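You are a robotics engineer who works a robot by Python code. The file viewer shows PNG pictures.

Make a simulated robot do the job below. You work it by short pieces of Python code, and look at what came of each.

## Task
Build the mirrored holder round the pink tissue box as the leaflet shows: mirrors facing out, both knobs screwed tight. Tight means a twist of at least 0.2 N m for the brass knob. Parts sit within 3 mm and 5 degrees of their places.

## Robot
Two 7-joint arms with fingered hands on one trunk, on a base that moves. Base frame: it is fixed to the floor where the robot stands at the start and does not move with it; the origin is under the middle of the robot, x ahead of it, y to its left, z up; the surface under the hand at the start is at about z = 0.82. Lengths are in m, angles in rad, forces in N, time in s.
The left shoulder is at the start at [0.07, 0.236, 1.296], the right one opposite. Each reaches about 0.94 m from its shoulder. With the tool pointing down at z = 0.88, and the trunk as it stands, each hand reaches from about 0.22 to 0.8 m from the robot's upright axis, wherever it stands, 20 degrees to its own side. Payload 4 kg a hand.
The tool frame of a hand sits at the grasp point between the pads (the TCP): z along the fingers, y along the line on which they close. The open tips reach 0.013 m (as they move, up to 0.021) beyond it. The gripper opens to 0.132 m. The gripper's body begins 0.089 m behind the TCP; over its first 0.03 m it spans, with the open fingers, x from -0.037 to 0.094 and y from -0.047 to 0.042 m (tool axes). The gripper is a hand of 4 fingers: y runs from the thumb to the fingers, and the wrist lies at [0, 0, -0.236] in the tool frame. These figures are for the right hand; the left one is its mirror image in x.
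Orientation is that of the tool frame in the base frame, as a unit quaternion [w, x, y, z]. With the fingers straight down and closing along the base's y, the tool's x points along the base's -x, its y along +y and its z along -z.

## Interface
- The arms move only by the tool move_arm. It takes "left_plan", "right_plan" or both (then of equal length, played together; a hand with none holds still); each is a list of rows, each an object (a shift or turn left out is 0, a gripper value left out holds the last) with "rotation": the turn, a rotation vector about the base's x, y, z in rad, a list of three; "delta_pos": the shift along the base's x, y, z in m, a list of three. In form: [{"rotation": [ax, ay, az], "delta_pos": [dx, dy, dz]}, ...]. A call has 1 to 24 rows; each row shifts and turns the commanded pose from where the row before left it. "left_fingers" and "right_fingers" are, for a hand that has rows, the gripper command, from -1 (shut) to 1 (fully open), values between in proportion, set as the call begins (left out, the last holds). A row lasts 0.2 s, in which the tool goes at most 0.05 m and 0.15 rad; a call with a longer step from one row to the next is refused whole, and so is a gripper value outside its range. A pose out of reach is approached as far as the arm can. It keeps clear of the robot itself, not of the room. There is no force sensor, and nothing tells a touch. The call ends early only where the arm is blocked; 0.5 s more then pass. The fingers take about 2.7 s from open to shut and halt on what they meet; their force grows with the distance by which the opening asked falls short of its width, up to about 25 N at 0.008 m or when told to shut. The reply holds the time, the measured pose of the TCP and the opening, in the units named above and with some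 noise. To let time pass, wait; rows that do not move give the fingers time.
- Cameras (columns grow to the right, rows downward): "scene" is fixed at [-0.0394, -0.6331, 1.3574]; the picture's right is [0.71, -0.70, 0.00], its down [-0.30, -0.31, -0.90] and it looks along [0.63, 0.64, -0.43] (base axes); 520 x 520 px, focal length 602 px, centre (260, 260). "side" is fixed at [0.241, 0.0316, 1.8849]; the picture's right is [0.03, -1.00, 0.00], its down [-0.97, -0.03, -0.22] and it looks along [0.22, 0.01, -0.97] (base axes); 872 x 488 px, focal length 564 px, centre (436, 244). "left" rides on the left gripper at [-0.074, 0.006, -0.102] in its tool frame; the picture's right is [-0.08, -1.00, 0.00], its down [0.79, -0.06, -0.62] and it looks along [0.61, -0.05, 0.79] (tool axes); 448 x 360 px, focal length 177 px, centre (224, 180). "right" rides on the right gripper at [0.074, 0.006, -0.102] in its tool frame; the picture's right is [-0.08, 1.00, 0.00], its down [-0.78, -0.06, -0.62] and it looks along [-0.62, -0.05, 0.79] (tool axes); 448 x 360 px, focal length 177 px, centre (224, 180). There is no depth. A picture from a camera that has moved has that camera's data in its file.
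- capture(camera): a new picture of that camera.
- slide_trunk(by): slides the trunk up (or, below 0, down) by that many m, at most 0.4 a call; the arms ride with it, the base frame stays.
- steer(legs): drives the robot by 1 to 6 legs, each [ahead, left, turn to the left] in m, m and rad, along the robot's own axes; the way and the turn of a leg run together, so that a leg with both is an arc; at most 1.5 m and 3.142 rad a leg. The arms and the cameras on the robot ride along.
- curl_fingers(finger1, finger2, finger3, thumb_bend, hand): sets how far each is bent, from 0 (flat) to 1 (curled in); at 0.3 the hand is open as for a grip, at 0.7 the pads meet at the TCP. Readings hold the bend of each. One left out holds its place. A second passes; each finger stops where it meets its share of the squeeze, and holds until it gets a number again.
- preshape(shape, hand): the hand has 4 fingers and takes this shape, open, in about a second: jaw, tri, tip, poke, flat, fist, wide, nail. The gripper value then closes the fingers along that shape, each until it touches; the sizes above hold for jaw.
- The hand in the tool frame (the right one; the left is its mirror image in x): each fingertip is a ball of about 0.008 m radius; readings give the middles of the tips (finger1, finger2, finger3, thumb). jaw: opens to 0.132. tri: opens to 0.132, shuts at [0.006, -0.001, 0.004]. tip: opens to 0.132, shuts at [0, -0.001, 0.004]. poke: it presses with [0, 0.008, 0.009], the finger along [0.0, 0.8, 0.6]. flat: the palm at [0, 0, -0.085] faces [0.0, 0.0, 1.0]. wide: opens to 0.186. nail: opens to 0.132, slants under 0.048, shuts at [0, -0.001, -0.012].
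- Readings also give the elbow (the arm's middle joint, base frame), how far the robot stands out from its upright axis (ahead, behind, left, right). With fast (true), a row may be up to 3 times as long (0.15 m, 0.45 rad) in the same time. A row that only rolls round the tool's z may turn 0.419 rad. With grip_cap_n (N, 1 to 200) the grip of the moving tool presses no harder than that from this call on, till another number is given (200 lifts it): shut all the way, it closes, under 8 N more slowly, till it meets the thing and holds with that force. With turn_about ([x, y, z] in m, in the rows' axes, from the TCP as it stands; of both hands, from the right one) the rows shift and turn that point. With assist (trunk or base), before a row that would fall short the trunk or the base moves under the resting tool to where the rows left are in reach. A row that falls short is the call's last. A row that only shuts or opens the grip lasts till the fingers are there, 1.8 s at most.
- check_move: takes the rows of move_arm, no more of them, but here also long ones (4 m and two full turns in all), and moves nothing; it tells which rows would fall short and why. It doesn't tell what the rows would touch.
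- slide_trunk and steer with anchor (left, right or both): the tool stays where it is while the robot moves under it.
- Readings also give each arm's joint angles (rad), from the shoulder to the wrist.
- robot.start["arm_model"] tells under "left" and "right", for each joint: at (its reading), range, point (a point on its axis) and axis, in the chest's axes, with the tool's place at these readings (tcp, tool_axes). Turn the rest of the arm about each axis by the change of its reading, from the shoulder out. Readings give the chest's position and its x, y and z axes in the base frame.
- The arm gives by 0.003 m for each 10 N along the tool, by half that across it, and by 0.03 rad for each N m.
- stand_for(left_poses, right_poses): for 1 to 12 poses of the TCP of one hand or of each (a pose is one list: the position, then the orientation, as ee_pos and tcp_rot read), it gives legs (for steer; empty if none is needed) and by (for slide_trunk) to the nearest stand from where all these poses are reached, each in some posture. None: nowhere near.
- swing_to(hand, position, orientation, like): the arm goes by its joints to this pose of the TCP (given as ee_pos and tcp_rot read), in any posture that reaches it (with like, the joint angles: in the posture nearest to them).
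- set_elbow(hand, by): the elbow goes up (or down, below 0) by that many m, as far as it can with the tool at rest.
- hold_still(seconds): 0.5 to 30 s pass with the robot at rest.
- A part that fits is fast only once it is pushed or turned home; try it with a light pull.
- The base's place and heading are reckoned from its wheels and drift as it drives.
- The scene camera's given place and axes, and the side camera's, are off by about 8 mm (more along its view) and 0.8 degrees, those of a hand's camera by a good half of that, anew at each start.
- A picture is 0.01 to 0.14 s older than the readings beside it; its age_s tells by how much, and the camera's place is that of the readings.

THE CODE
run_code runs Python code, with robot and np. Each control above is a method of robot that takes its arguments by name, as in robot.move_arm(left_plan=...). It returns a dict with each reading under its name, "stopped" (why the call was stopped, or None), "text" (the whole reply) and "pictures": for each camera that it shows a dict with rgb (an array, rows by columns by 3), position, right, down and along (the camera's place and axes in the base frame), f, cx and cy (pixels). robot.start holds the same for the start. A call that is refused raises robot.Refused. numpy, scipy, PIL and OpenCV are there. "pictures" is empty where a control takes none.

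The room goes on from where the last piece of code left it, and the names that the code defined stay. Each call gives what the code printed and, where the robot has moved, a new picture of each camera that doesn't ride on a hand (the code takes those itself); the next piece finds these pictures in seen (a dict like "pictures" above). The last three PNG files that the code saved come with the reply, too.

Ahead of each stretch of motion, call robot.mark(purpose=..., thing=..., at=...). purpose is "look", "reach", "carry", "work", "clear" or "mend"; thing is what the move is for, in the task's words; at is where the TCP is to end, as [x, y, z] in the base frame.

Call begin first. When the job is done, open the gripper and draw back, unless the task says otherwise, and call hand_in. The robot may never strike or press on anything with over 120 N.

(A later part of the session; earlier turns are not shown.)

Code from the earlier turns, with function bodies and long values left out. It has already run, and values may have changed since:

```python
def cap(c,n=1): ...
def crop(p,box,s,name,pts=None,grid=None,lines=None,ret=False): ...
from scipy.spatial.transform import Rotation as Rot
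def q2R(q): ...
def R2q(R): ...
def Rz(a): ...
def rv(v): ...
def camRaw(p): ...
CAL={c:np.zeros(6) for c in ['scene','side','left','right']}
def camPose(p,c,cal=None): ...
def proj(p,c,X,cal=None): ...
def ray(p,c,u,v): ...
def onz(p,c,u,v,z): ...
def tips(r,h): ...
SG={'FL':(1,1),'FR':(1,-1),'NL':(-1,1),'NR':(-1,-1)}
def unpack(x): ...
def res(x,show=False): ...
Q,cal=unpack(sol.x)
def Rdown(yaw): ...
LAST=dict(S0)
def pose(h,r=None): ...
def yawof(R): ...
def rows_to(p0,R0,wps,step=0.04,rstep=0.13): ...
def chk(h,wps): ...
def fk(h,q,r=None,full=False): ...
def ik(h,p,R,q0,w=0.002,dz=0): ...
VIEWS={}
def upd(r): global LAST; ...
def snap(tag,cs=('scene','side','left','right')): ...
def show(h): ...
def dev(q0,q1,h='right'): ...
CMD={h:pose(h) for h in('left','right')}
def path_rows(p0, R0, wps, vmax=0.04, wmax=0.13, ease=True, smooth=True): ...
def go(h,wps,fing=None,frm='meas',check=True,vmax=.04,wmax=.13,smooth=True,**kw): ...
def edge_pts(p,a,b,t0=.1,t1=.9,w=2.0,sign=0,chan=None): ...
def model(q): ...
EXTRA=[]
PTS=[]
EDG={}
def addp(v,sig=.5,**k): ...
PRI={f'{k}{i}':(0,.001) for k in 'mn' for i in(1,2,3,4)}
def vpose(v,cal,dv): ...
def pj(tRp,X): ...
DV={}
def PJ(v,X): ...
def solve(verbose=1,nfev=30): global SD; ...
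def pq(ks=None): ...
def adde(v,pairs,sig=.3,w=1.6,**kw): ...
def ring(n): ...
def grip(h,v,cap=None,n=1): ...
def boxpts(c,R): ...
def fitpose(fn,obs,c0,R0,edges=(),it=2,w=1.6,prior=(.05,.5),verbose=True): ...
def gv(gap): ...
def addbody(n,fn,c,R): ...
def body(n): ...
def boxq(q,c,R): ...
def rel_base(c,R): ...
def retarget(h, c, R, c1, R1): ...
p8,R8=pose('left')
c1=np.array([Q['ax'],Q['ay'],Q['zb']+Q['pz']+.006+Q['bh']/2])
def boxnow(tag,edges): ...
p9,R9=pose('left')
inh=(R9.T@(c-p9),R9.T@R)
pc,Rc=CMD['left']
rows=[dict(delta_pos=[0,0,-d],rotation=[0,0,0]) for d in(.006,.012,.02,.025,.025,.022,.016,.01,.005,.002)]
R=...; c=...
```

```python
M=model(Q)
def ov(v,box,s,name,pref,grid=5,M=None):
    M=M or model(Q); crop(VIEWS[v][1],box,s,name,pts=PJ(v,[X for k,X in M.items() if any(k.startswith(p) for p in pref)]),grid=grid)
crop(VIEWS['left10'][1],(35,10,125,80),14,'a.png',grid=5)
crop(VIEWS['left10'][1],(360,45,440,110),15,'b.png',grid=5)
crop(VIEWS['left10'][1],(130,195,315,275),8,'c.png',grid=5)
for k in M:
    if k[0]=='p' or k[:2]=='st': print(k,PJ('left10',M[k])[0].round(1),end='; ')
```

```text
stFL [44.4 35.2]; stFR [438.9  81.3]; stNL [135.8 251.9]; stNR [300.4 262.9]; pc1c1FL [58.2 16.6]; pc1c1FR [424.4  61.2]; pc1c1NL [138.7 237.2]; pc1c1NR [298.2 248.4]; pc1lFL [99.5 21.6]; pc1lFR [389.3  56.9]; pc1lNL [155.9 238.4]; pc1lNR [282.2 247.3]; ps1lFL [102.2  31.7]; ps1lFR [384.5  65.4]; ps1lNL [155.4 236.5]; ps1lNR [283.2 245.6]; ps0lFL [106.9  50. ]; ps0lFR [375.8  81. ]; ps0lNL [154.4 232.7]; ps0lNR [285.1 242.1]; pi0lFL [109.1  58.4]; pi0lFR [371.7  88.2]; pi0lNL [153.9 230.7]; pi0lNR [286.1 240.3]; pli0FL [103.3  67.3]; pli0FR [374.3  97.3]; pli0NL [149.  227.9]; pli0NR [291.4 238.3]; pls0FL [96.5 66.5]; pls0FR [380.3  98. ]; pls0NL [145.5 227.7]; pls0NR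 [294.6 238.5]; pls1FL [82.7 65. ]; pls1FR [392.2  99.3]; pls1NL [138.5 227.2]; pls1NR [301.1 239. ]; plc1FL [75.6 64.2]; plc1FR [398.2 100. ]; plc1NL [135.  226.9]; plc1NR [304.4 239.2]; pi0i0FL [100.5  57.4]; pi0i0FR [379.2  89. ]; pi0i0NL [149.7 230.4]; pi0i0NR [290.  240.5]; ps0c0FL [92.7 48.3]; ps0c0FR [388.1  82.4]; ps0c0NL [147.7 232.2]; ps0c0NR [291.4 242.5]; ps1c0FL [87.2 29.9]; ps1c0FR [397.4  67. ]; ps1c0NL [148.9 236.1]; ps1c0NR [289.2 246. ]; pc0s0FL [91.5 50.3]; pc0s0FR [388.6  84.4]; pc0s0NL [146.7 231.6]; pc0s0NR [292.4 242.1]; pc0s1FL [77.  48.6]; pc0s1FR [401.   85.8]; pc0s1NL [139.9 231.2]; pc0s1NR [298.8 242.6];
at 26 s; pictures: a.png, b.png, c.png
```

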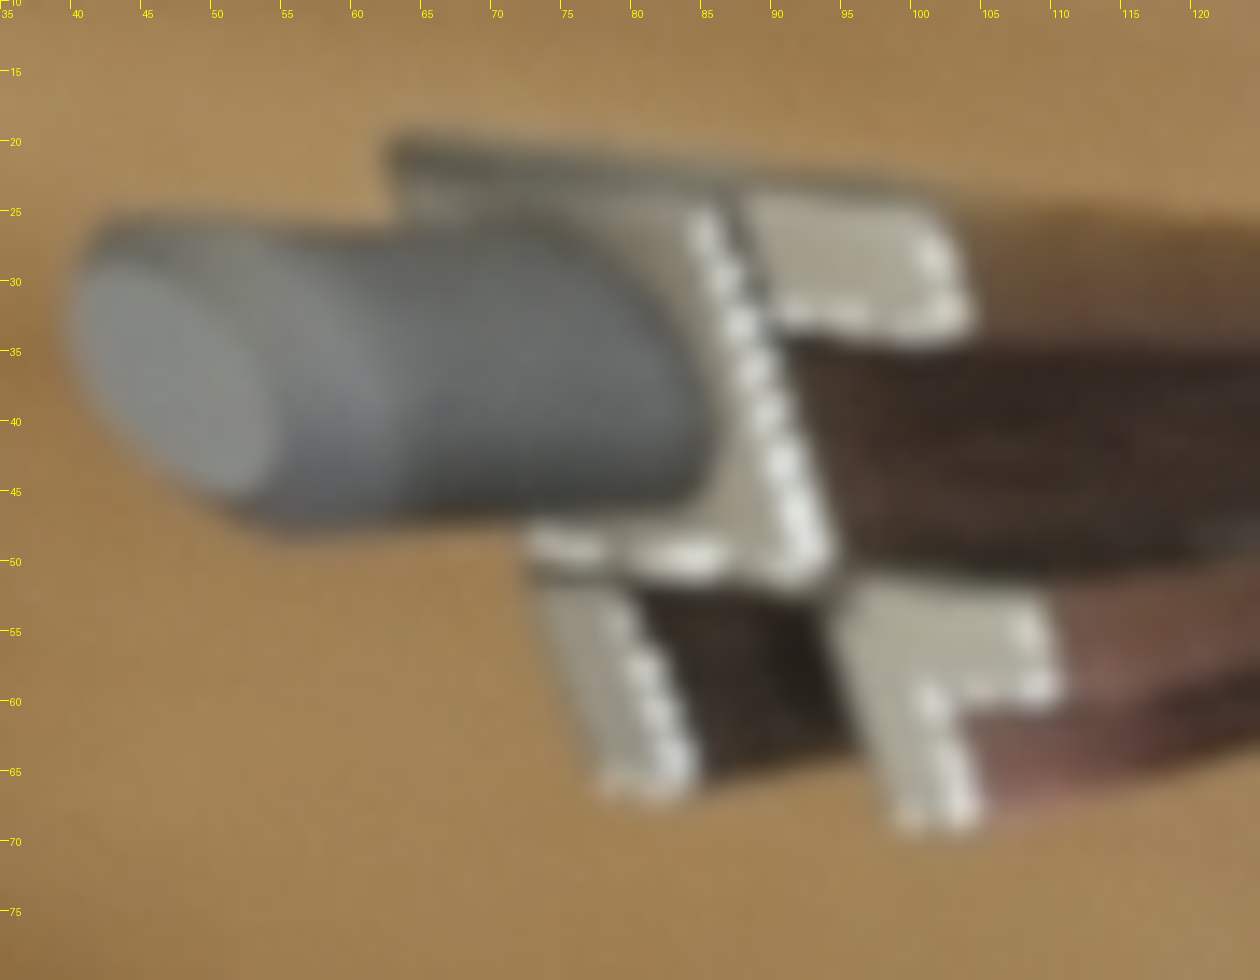

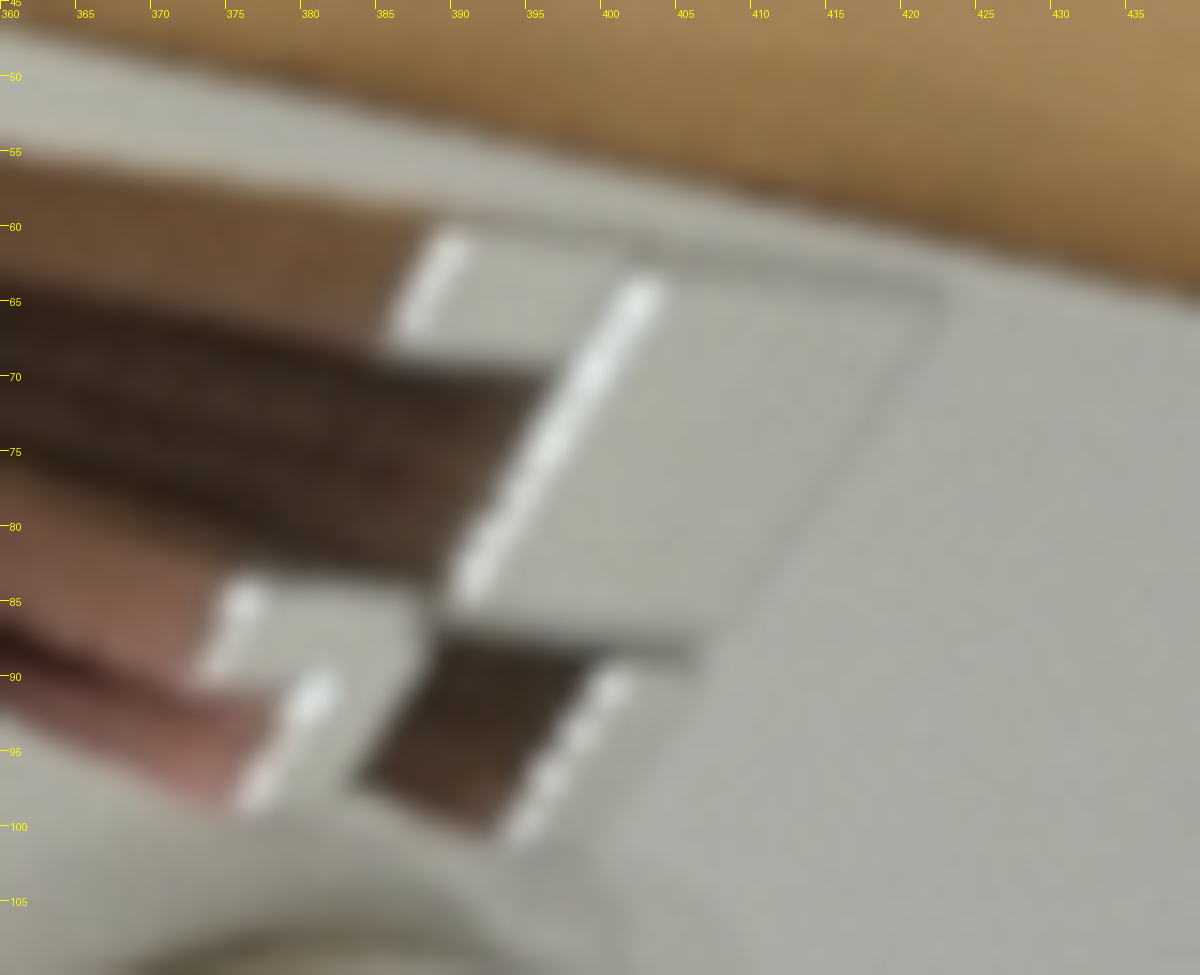

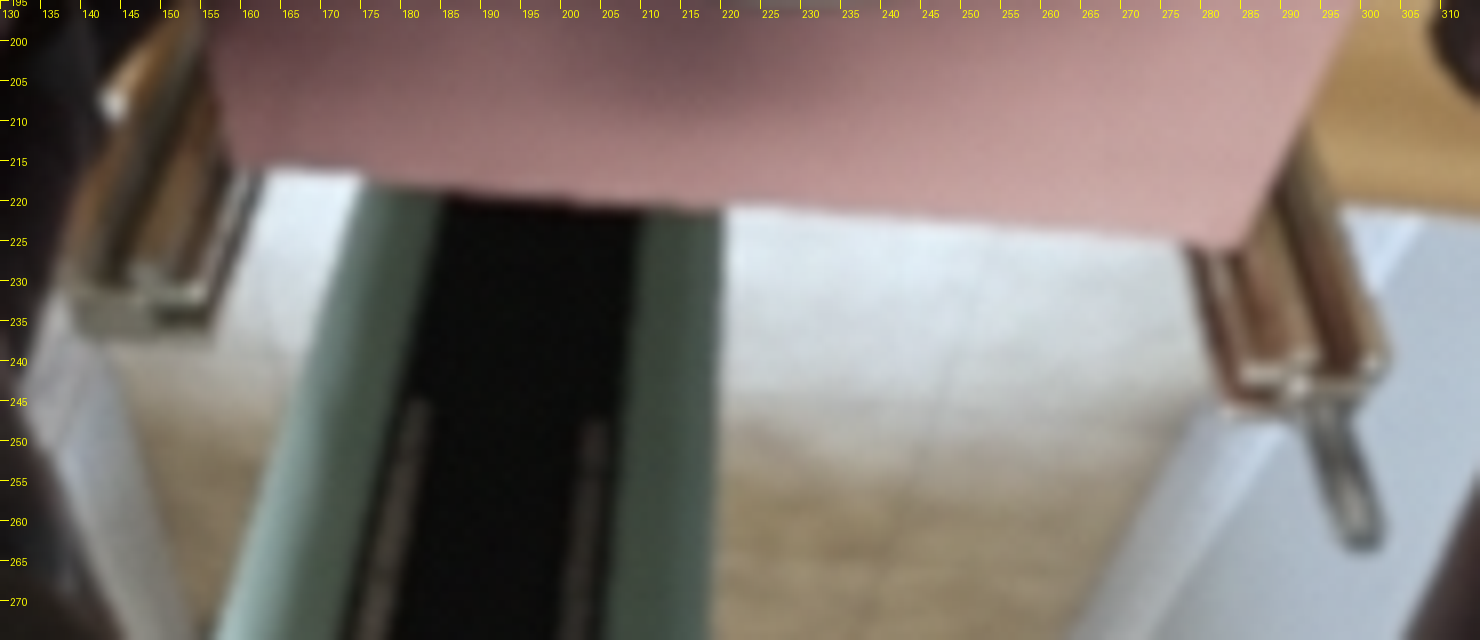

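```python
addp('left10',.6,pc1c1FL=(62,19.3),pc1lFL=(102,23.8),ps1lFL=(104.8,34.7),ps0lFL=(109.3,51.8),pi0lFL=(111.2,60.5),pli0FL=(105.3,69.4),pls0FL=(98.4,69),pls1FL=(85.2,67),plc1FL=(77,66.5),pi0i0FL=(103,60.3),stFL=(47.2,36.8),
 pc1c1FR=(424,63.5),pc1lFR=(389,59.5),ps1lFR=(385,68.3),ps0lFR=(375,83.2),pi0lFR=(372.3,90.7),pli0FR=(375.3,99.2),pls0FR=(382,99.3),pls1FR=(393,101.7),pi0i0FR=(379,91.5),
 stNR=(300.5,262.5),pc1lNR=(282.5,246.8),plc1NR=(303.7,239),pc1lNL=(156.2,237.6),pc1c1NL=(139.5,236.8),atFL=(158,18.3),atFR=(315.5,38.3),ltFL=(351.7,45),lhNR=(379.3,175),ltNR=(381.3,181))
addp('left9',.5,stFL=(169.4,37),pc1c1FL=(168,31.4),pc1lFL=(182.3,32),ps1lFL=(182.6,36.3),ps0lFL=(183,42.7),pli0FL=(180,49.6),plc1FL=(168.7,48.5),pc1c1FR=(302.7,47.5),pc1lFR=(290,45.7),ps1lFR=(289.2,50),ps0lFR=(287,55.7),atFL=(186.2,26),atFR=(281.5,38),lhFL=(307.7,51.1),ltFL=(304.2,42.3))
solve(); pq('zb ax ay aya aw at pz sz sp c1 s1 s0 i0 c0 l lx ly lya lh'); print(CAL); print(DV)
pc,Rc=CMD['left']
r=go('left',[(pc+[0.0003,-.0005,-.003],Rc)],frm='cmd',check=False)
robot.mark(purpose='clear',thing='pink tissue box',at=pose('left')[0].tolist())
r=grip('left',gv(.126))
snap('11')
c,R=fitpose(boxpts,{},np.array([Q['ax'],Q['ay'],Q['zb']+Q['at']+Q['bh']/2]),Rz(Q['aya']),edges={'left11':ring('t'),'scene11':['bNL bNR .2 .8','bNR bFR .2 .8','tNL tNR .15 .8','tFL tFR .2 .6','tNL tFL .15 .8'],'right11':['bFR bNR .2 .8']},w=3.5,verbose=False); print(rel_base(c,R))
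crop(VIEWS['left11'][1],(0,0,448,360),3,'a.png',grid=20)
```

```text
left0 rms 0.52 {'bbNL': (0.5, 1.0), 'abNL': (-1.0, -1.3)}
left10 rms 0.52 {'pc1c1FL': (-0.9, -0.1), 'plc1FL': (1.0, -0.4), 'ps0lFR': (1.0, -0.2), 'pli0FR': (-0.9, 0.0), 'pls0FR': (-1.6, 0.6), 'pls1FR': (-0.9, -0.5), 'pc1lNL': (0.5, 0.9), 'ltFL': (1.5, 0.2)}
left2 rms 0.46 {'pc0s0NR': (-1.2, -0.6), 'pc0s1NR': (-1.1, -0.4), 'btNR': (-0.2, 0.9), 'atNL': (0.1, -1.2)}
left7 rms 0.53 {'pli0NR': (0.6, -0.8), 'pls1NR': (-0.9, 0.5), 'plc1NR': (-1.5, -0.3)}
left8 rms 0.39 {'B8tNL': (0.1, 0.9)}
left9 rms 0.36 {'pc1c1FL': (-0.2, -0.9), 'pc1c1FR': (1.1, 0.2)}
right0 rms 0.29 {}
right1 rms 0.5 {'abFR': (0.3, -1.7), 'abNR': (-0.1, -1.3), 'dNR': (1.0, -0.1)}
right8 rms 0.15 {}
scene0 rms 0.34 {'bbNR': (-0.0, 0.9), 'ltNL': (-1.0, 0.4)}
scene8 rms 0.41 {'atNL': (-0.1, -1.1)}
side0 rms 0.25 {}
side8 rms 0.23 {}
tip ('scene0', 'right', 1) [-1.144   0.5433]
tip ('scene0', 'right', 2) [-1.0235 -0.44  ]
tip ('scene0', 'right', 3) [-1.0195 -1.0237]
  edge side1 atFL atFR [-0.5  0.4 -0.4 -0.1]
  edge side1 atFR atNR [-0.4 -0.4 -0.5]
  edge side1 atNL atFL [-0.4 -0.7 -0.5 -0.4 -0.4 -0.4]
  edge left2 btNR btNL [ 0.5  0.4  0.5 -0.4 -0.5 -0.4]
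  edge left2 btNL btFL [ 0.1 -0.6  0.6 -0.2 -0.1 -0. ]
  edge left2 atNL atNR [-0.3 -0.  -0.1 -0.1 -0.2 -0.7]
  edge right1 btFR btNR [-0.4 -0.4 -0.5 -0.5]
  edge right1 btNR bbNR [ 0.5  1.2 -0.3]
  edge left8 B8tFR B8tNR [-0.5 -0.2 -0.3]
  edge left8 B8tNR B8tNL [-0.1  0.1  0.2 -0.6 -0.7  0.9]
  edge left8 B8tNL B8tFL [ 1.   0.9 -0.3 -0.2 -0.2]
  edge scene8 B8tNL B8bNL [-0.5 -0.2 -0.3 -0.1 -0.4 -0.3]
  edge scene8 B8tNL B8tNR [-0.2 -0.3 -0.5  0.6]
  edge scene8 B8tNR B8bNR [ 0.5  0.5  0.3 -0.   0.   0.1]
  edge side8 B8tNL B8tNR [ 0.1 -0.3 -0.1  0.5 -0. ]
  edge right8 B8bFR B8bNR [ 0.3  0.   0.5 -1.5  0.6]
  edge right8 B8bFR B8tFR [ 0.4  0.6 -0.2 -0.3]
zb=0.8346(0.8)  ax=0.5585(0.5)  ay=-0.0322(0.5)  aya=0.0753(1.7)  aw=0.1538(0.3)  at=0.0181(0.4)  pz=0.1582(0.5)  sz=0.1736(0.5)  sp=0.0649(0.2)  c1=0.0695(0.1)  s1=0.0666(0.1)  s0=0.0612(0.1)  i0=0.0584(0.1)  c0=0.0605(0.2)  l=0.0551(0.1)  lx=0.5674(0.5)  ly=-0.2174(0.5)  lya=0.0006(1.9)  lh=0.0649(0.2)
{'scene': array([ 0.0075, -0.0056,  0.0093,  0.0021, -0.0007, -0.0151]), 'side': array([-0.0053, -0.005 , -0.0079,  0.0026,  0.0002,  0.0026]), 'left': array([-0.001 ,  0.0027, -0.0003, -0.0013, -0.0022,  0.0022]), 'right': array([-0.0006,  0.0037,  0.0085,  0.0031, -0.0056,  0.0038])}
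{'left0': array([ 0.0002,  0.    , -0.0003,  0.0042, -0.0011,  0.0004]), 'left2': array([-0.0002, -0.0007,  0.0003, -0.0013,  0.0013,  0.0005]), 'right0': array([-0.0002, -0.0001, -0.    , -0.0047,  0.0002, -0.0003]), 'right1': array([-0.    ,  0.0004,  0.0002,  0.0002,  0.0009, -0.0001]), 'left7': array([-0.    , -0.0001,  0.    , -0.0002,  0.    , -0.0002]), 'left8': array([-0.0003,  0.0003, -0.0002, -0.0002, -0.0015, -0.0018]), 'right8': array([-0.    , -0.0001, -0.0002, -0.0002,  0.0004,  0.    ]), 'left10': array([0.0002, 0.0004, 0.    , 0.0001, 0.0008, 0.0007]), 'left9': array([ 0.0001, -0.0001,  0.0001, -0.0002,  0.    , -0.0005])}
1 rows; err mm [-1.756   1.7482  1.7672] mrad [ 0.476  -5.3953 -0.216 ]
left [ 0.5561 -0.0287  0.9734] yaw 0.0959 z [-0.0167  0.0152 -0.9997] gap 0.1056 q [1.936, -0.066, -2.189, 1.374, -1.019, 0.49, -1.588] t 26.9 stopped None
left [ 0.5563 -0.0287  0.972 ] yaw 0.0959 z [-0.0187  0.0151 -0.9997] gap 0.125 q [1.934, -0.065, -2.189, 1.375, -1.019, 0.489, -1.588] t 28.3 stopped None
[0.32, 0.32, 0.32, 0.32] [[-0.0229, 0.0711, 0.0053], [0.0003, 0.0711, 0.005], [0.0233, 0.071, 0.005], [-0.0001, -0.0725, 0.0041]]
sd [0.1486 0.1672 0.0965 4.3781 2.0399 2.0214]
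(array([0.001 , 0.0002, 0.9166]), array([ 0.0172, -0.0009,  0.0072]))
at 28 s; pictures: scene, side, a.png
```

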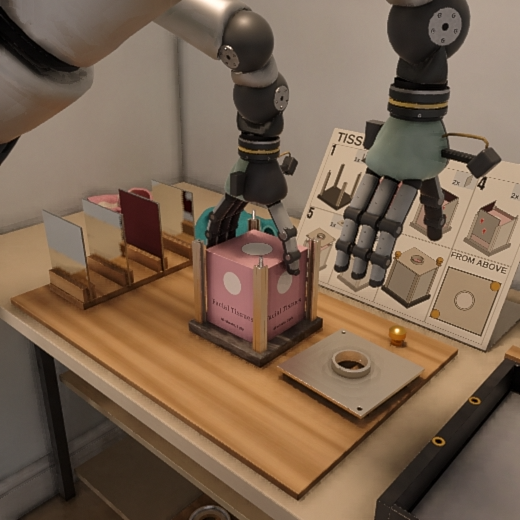

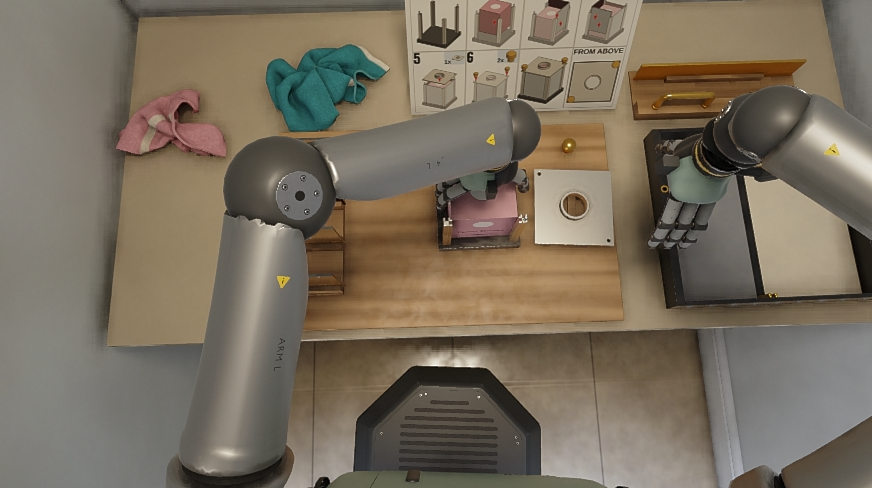

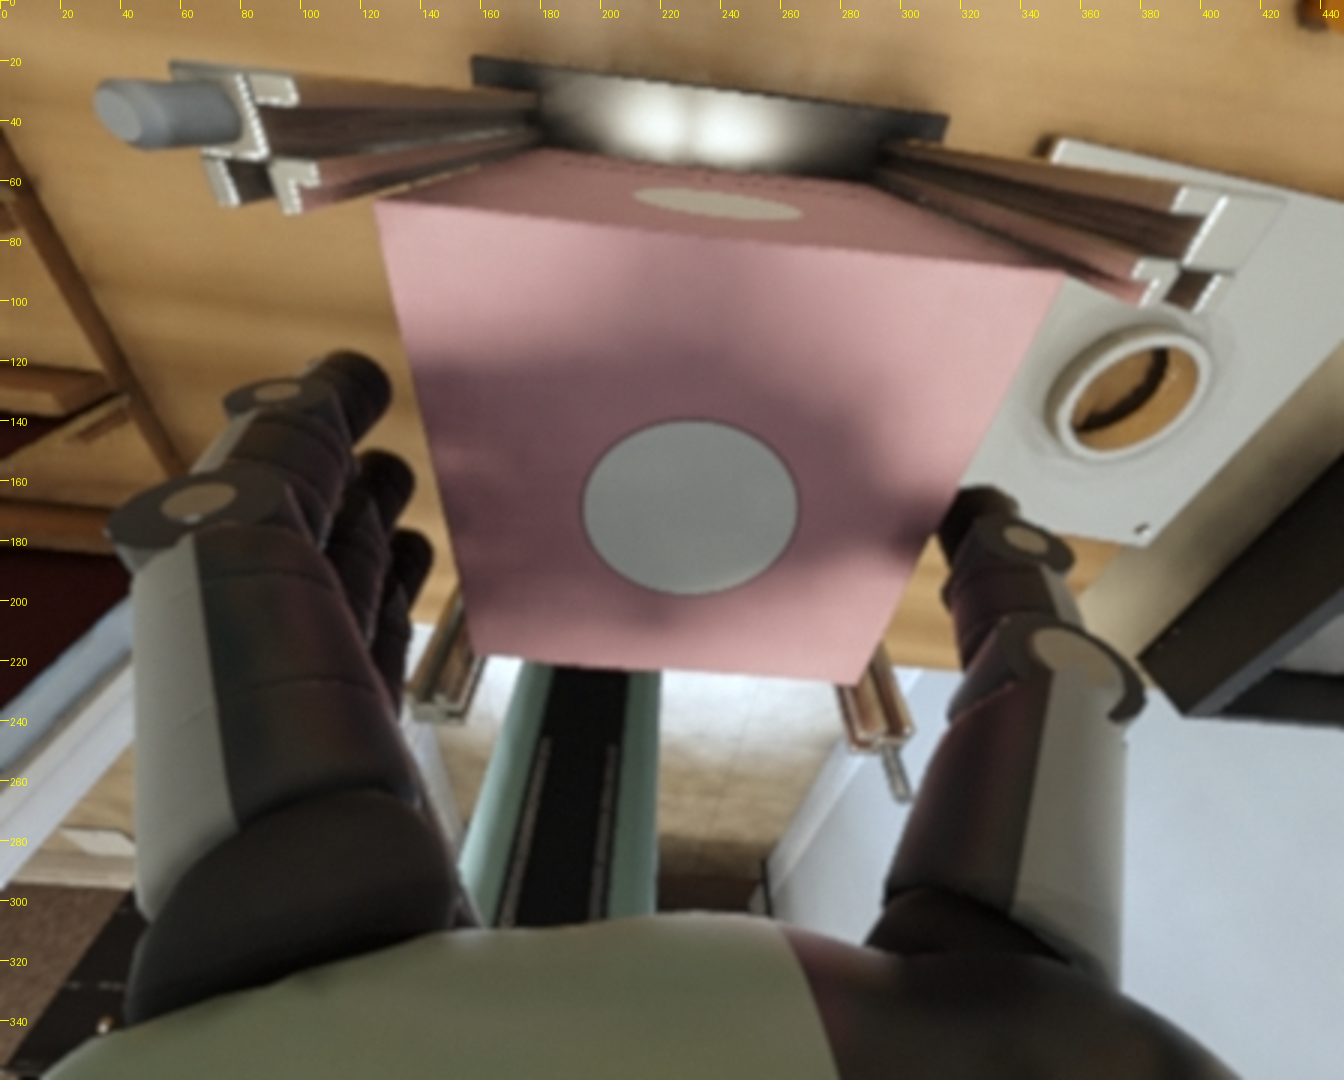

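```python
H=np.pi/2
def Mc(i):
    M=model(Q); return (M[f'M{i}L']+M[f'M{i}R'])/2
pc,Rc=CMD['left']
robot.mark(purpose='clear',thing='pink tissue box',at=(pc+[0,0,.06]).tolist())
r=go('left',[(pc+[0,0,.06],Rdown(.10))],frm='cmd',vmax=.03)
m=Mc(3); print(m)
robot.mark(purpose='reach',thing='mirror for the far side',at=(m-[0,0,.005]).tolist())
r=go('left',[([.556,.06,1.06],Rdown(.55)),([m[0],.25,1.05],Rdown(H-.05)),([m[0],m[1],1.01],Rdown(H+Q['mya']))],frm='cmd',fing=gv(.03),wmax=.14)
snap('12')
crop(VIEWS['left12'][1],(0,0,448,360),3,'a.png',grid=20)
print(LAST['left_fingertips'],LAST['left_bend'])
```

```text
3 rows; err mm [-1.356   1.7482  1.7672] mrad [0.     0.     0.0166]
left [ 0.5565 -0.0287  1.0334] yaw 0.1 z [ 0.  0. -1.] gap 0.1252 q [2.042, -0.024, -2.133, 1.424, -1.066, 0.543, -1.588] t 29.4 stopped None
[0.5542 0.2807 0.9847]
13 rows; err mm [-1.5516  1.3757  0.6   ] mrad [ 1.2844  4.2858 -3.1401]
left [0.5526 0.2821 1.0106] yaw 1.6288 z [-0.0043  0.0013 -1.    ] gap 0.0306 q [2.026, 0.726, -2.175, 1.709, -1.239, 0.293, -0.583] t 32.9 stopped None
[[-0.0226, 0.023, 0.0051], [0.0005, 0.023, 0.0054], [0.0231, 0.0225, 0.0043], [0.0009, -0.0254, 0.0041]] [0.61, 0.61, 0.61, 0.61]
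at 33 s; pictures: scene, side, a.png
```

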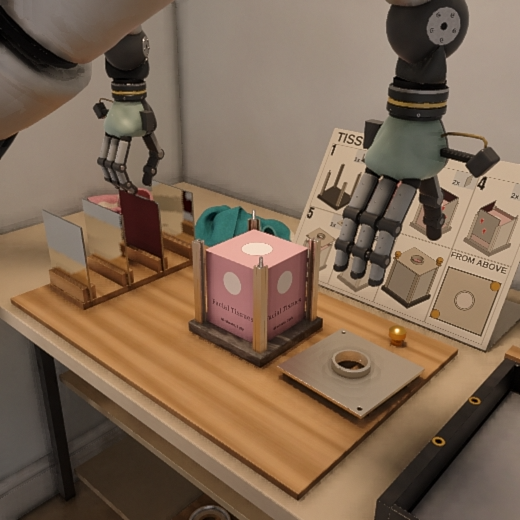

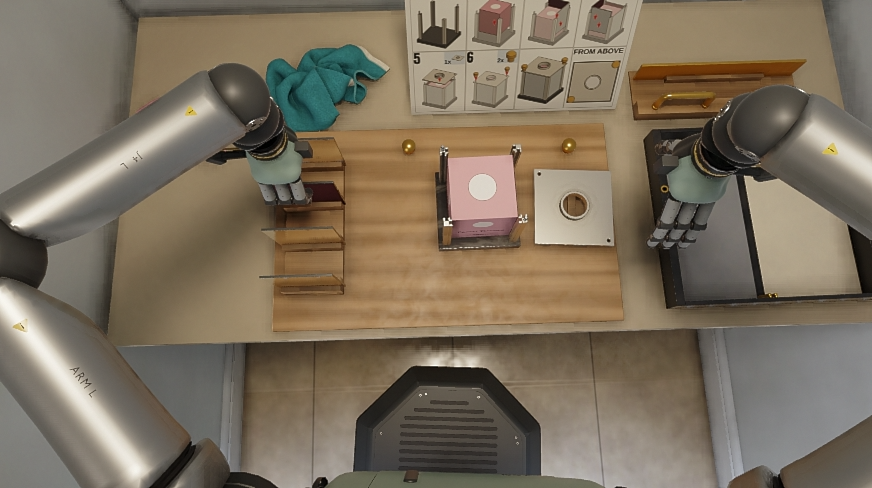

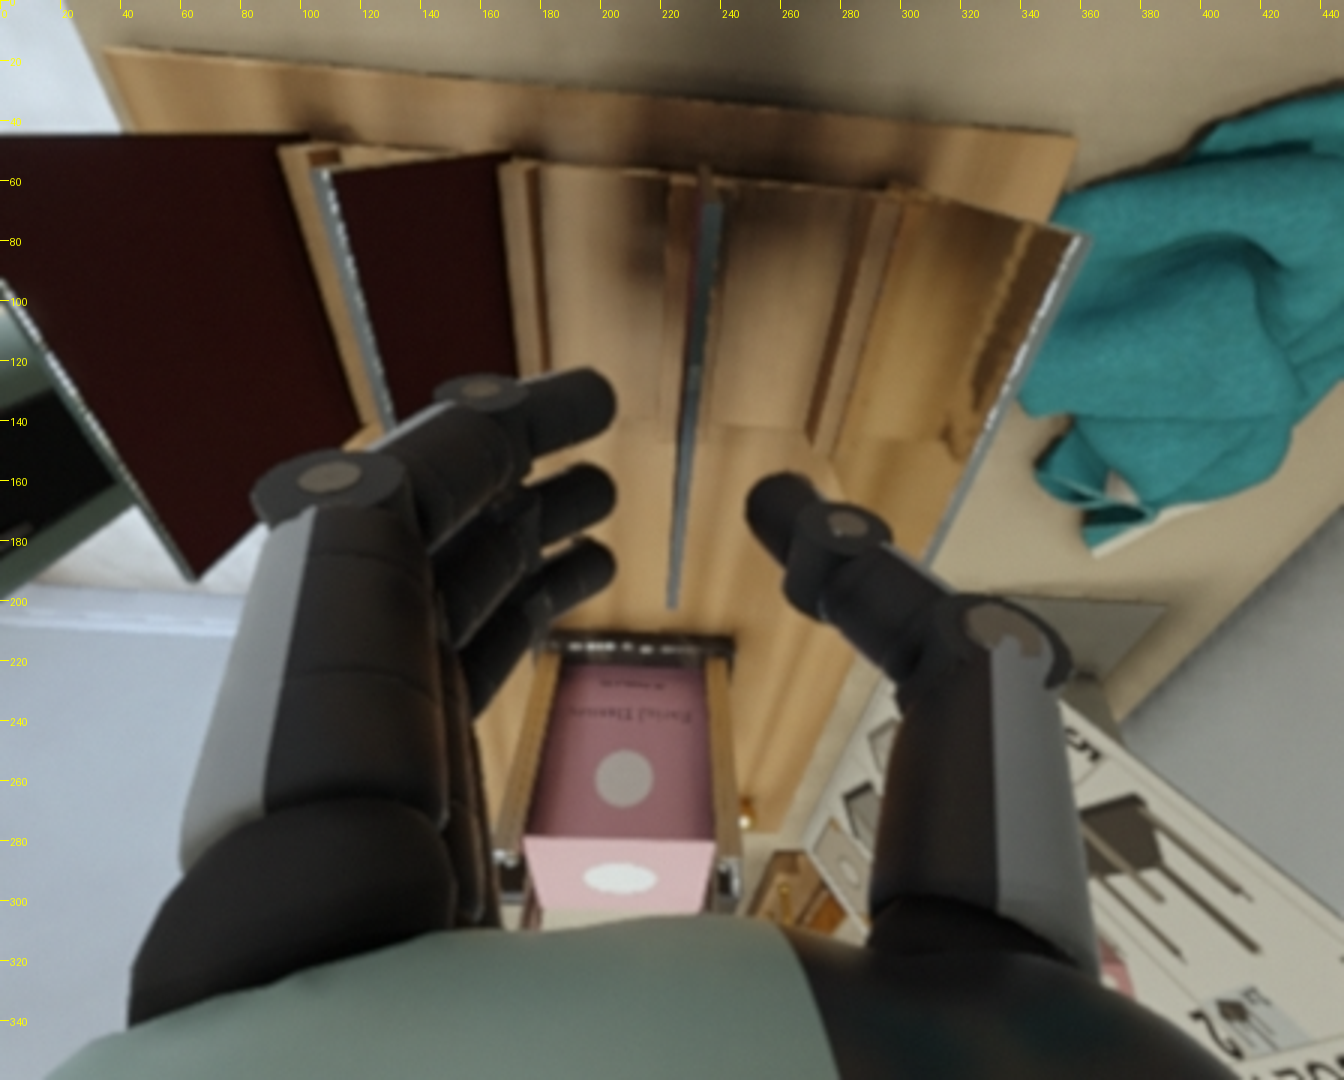

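```python
crop(VIEWS['left12'][1],(190,45,280,215),8,'a.png',grid=5)
crop(VIEWS['left12'][1],(85,35,375,125),5,'b.png',grid=10)
crop(VIEWS['scene12'][1],(80,130,200,290),8,'c.png',grid=10)
M=model(Q)
for k in M:
    if k[0]=='M': print(k,PJ('left12',M[k])[0].round(1),end='; ')
```

```text
M1L [-33.1  44.3]; M1R [ 64.3 193.4]; M2L [104.5  55.9]; M2R [144.5 197.6]; M3L [234.8  67.4]; M3R [222.3 202. ]; M4L [358.1  78. ]; M4R [297.8 206. ];
at 33 s; pictures: a.png, b.png, c.png
```

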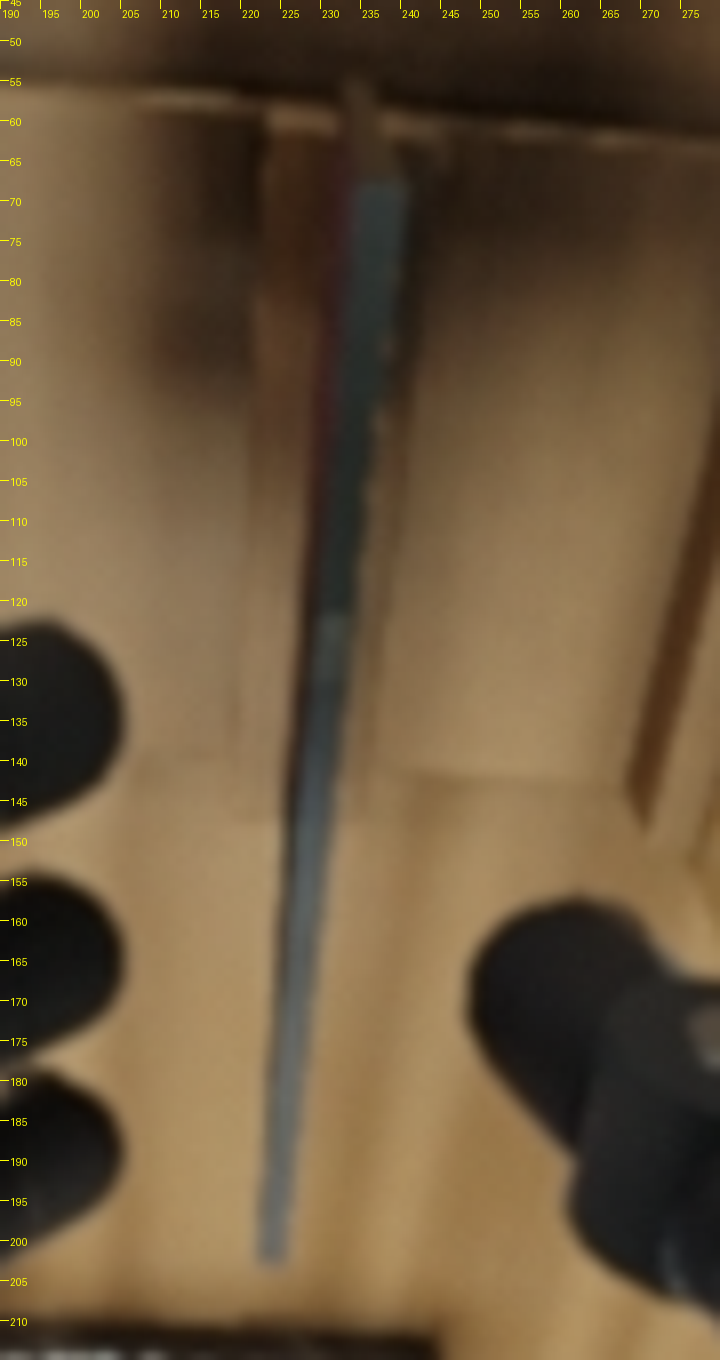

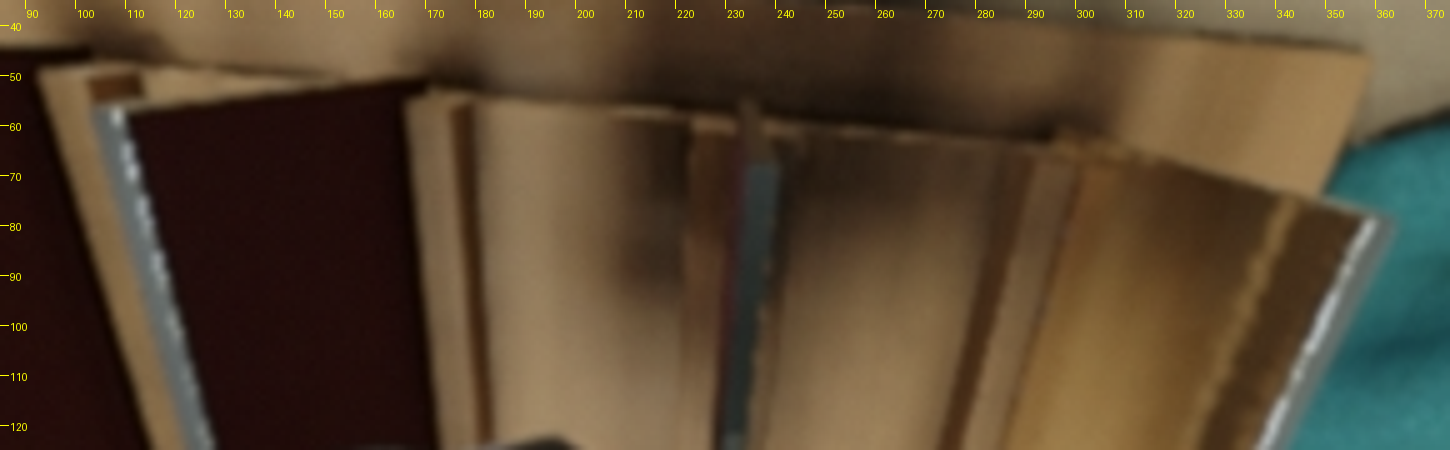

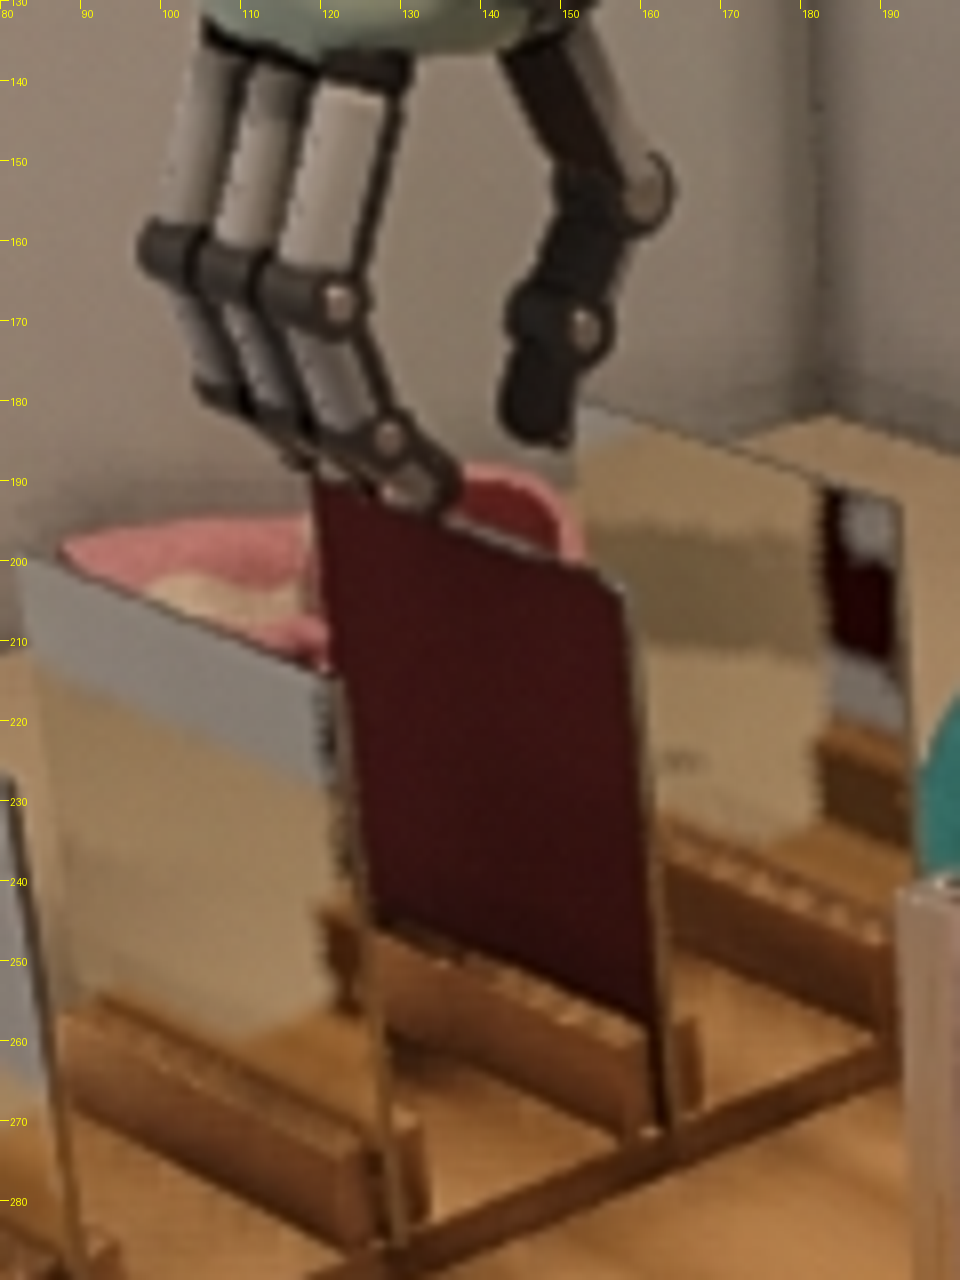

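```python
Q.update(mh=.139,mt=.004)
def rackx(q,M):
    R=Rz(q['mya'])
    for i in range(1,5):
        for n in 'LR':
            for s,f in((-1,'n'),(1,'f')):
                M[f'M{i}t{n}{f}']=M[f'M{i}{n}']+R@[s*q['mt']/2,0,0]; M[f'M{i}b{n}{f}']=M[f'M{i}t{n}{f}']-[0,0,q['mh']]
            M[f'M{i}b{n}']=M[f'M{i}{n}']-[0,0,q['mh']]
EXTRA.append(rackx)
PTS[:]=[(o[0],o[1][:2]+'t'+o[1][2]+'n',o[2],.7) if o[0]=='scene0' and o[1][0]=='M' else o for o in PTS]
addp('left12',.4,M3tLn=(234.3,67.5),M3tLf=(241,67.9),M3tRn=(222,203.1),M3tRf=(225.8,203.3),M2tLn=(103,55.8),M2tLf=(109.8,56.4),M4tLn=(358,78),M4tLf=(364.3,78.6),M1tRf=(66.3,194))
addp('left12',.7,M3bL=(234.7,54.7),dNL=(35,16),atNL=(177.5,219),stFL=(245,298))
PTS[:]=[o for o in PTS if (o[0],o[1]) not in(('left12','atNL'),('left12','stFL'))]
addp('scene12',.5,M3bRn=(163.3,271.6),M3tRn=(157.6,204))
addp('left12',.5,B11tNL=(174.7,279),B11tFL=(238,280.7))
addbody('B11',boxq,np.array([Q['ax'],Q['ay'],Q['zb']+Q['at']+Q['bh']/2]),Rz(Q['aya']))
PRI.update(B11_rx=(0,.0005),B11_ry=(0,.0005))
solve(0)
adde('left11',ring('B11t')); adde('side12',['B11tFL B11tFR .15 .85','B11tFR B11tNR .15 .85','B11tNL B11tFL .15 .85','B11tNL B11tNR .15 .85'])
adde('scene12',['B11tFL B11tFR .2 .8','B11tNL B11tFL .2 .8','B11tNL B11tNR .15 .8','B11bNL B11bNR .2 .8','B11bNR B11bFR .2 .8'])
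adde('left12',['B11tNL B11tFL'])
solve(0); pq('zb ax ay aya at pz bh mx my mya md mw mz mh mt m1 m2 m3 m4 n1 n2 n3 n4 B11_x B11_y B11_z B11_rz'); print(CAL,DV['left12'])
p,R=pose('left'); M=model(Q); print(R.T@(M['M3L']-p),R.T@(M['M3R']-p)); print(rel_base(*body('B11')))
print({o[1]:(PJ(o[0],M[o[1]])[0]-o[2]).round(1).tolist() for o in PTS if o[0] in('left12','scene12')})
```

```text
no edge left11 B11tFL B11tFR
no edge left11 B11tFR B11tNR
no edge left11 B11tNL B11tFL
no edge side12 B11tFR B11tNR
no edge side12 B11tNL B11tFL
no edge scene12 B11tNL B11tFL
zb=0.8338(0.7)  ax=0.5590(0.3)  ay=-0.0317(0.3)  aya=0.0744(1.5)  at=0.0180(0.4)  pz=0.1586(0.5)  bh=0.1254(0.3)  mx=0.3957(1.0)  my=0.2720(0.7)  mya=0.0585(2.5)  md=0.0799(0.5)  mw=0.1196(0.4)  mz=0.1515(0.6)  mh=0.1369(1.2)  mt=0.0040(0.2)  m1=0.0000(0.9)  m2=-0.0000(0.6)  m3=0.0000(0.6)  m4=-0.0000(0.8)  n1=0.0001(0.6)  n2=0.0000(0.5)  n3=-0.0001(0.5)  n4=0.0000(0.6)  B11_x=0.5593(0.4)  B11_y=-0.0351(0.7)  B11_z=0.9159(0.6)  B11_rz=0.0908(5.8)
{'scene': array([ 0.0083, -0.0053,  0.0081,  0.0021, -0.0016, -0.0143]), 'side': array([-0.0054, -0.0052, -0.0092,  0.0029, -0.0004,  0.0045]), 'left': array([-0.0012,  0.0021, -0.0006, -0.0015, -0.0035,  0.0026]), 'right': array([-0.0005,  0.0035,  0.0086,  0.003 , -0.0064,  0.0048])} [-0.     -0.0001 -0.0001 -0.0002  0.0003  0.0002]
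[-0.0587 -0.0027  0.0253] [ 0.0609 -0.0027  0.0252]
(array([ 0.0001, -0.0034,  0.9159]), array([ 0.    , -0.0001,  0.0164]))
{'M3tLn': [0.1, 0.0], 'M3tLf': [-0.1, 0.2], 'M3tRn': [0.6, -0.7], 'M3tRf': [-0.1, -0.4], 'M2tLn': [-0.0, -0.0], 'M2tLf': [0.0, -0.0], 'M4tLn': [0.2, 0.1], 'M4tLf': [-0.1, -0.0], 'M1tRf': [0.5, -0.1], 'M3bL': [-3.2, -0.1], 'dNL': [-0.6, 0.4], 'M3bRn': [-0.7, 0.0], 'B11tNL': [-0.2, 0.1], 'B11tFL': [0.1, -0.1]}
at 33 s; pictures: none, as the robot has not moved
```

```python
for k in [k for k in EDG if k[1].startswith('B11')]: del EDG[k]
for k,v in zip(('x','y','z','rx','ry','rz'),[Q['ax']+.001,Q['ay'],Q['zb']+Q['at']+Q['bh']/2,0,0,Q['aya']]): Q['B11_'+k]=v
adde('left11',ring('B11t'),w=3); adde('side12',['B11tFL B11tFR .15 .85','B11tFR B11tNR .15 .85','B11tNL B11tFL .15 .85','B11tNL B11tNR .15 .85'])
adde('scene12',['B11tFL B11tFR .2 .8','B11tNL B11tFL .2 .8','B11tNL B11tNR .15 .8','B11bNL B11bNR .2 .8','B11bNR B11bFR .2 .8'])
solve(0); print(rel_base(*body('B11'))); M=model(Q)
L=[(PJ('side12',M[a])[0],PJ('side12',M[b])[0]) for a,b in [e.split() for e in ring('B11t')]]
crop(VIEWS['side12'][1],(425,135,540,260),9,'a.png',grid=10,pts=PJ('side12',[M['B11t'+k] for k in SG]))
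pts=PJ('left12',[M[f'M{i}{a}L{f}'] for i in(1,2,3,4) for a in 'tb' for f in 'nf'])
crop(VIEWS['left12'][1],(90,35,320,100),6.5,'b.png',grid=10,pts=pts)
crop(VIEWS['right12'][1],(180,235,300,325),10,'c.png',grid=10,pts=PJ('right12',[M[f'M{i}{a}R{f}'] for i in(1,2,3,4) for a in 'tb' for f in 'nf']))
```

```text
(array([-0.0003, -0.0002,  0.9165]), array([ 0.0001, -0.0001,  0.0095]))
at 33 s; pictures: a.png, b.png, c.png
```

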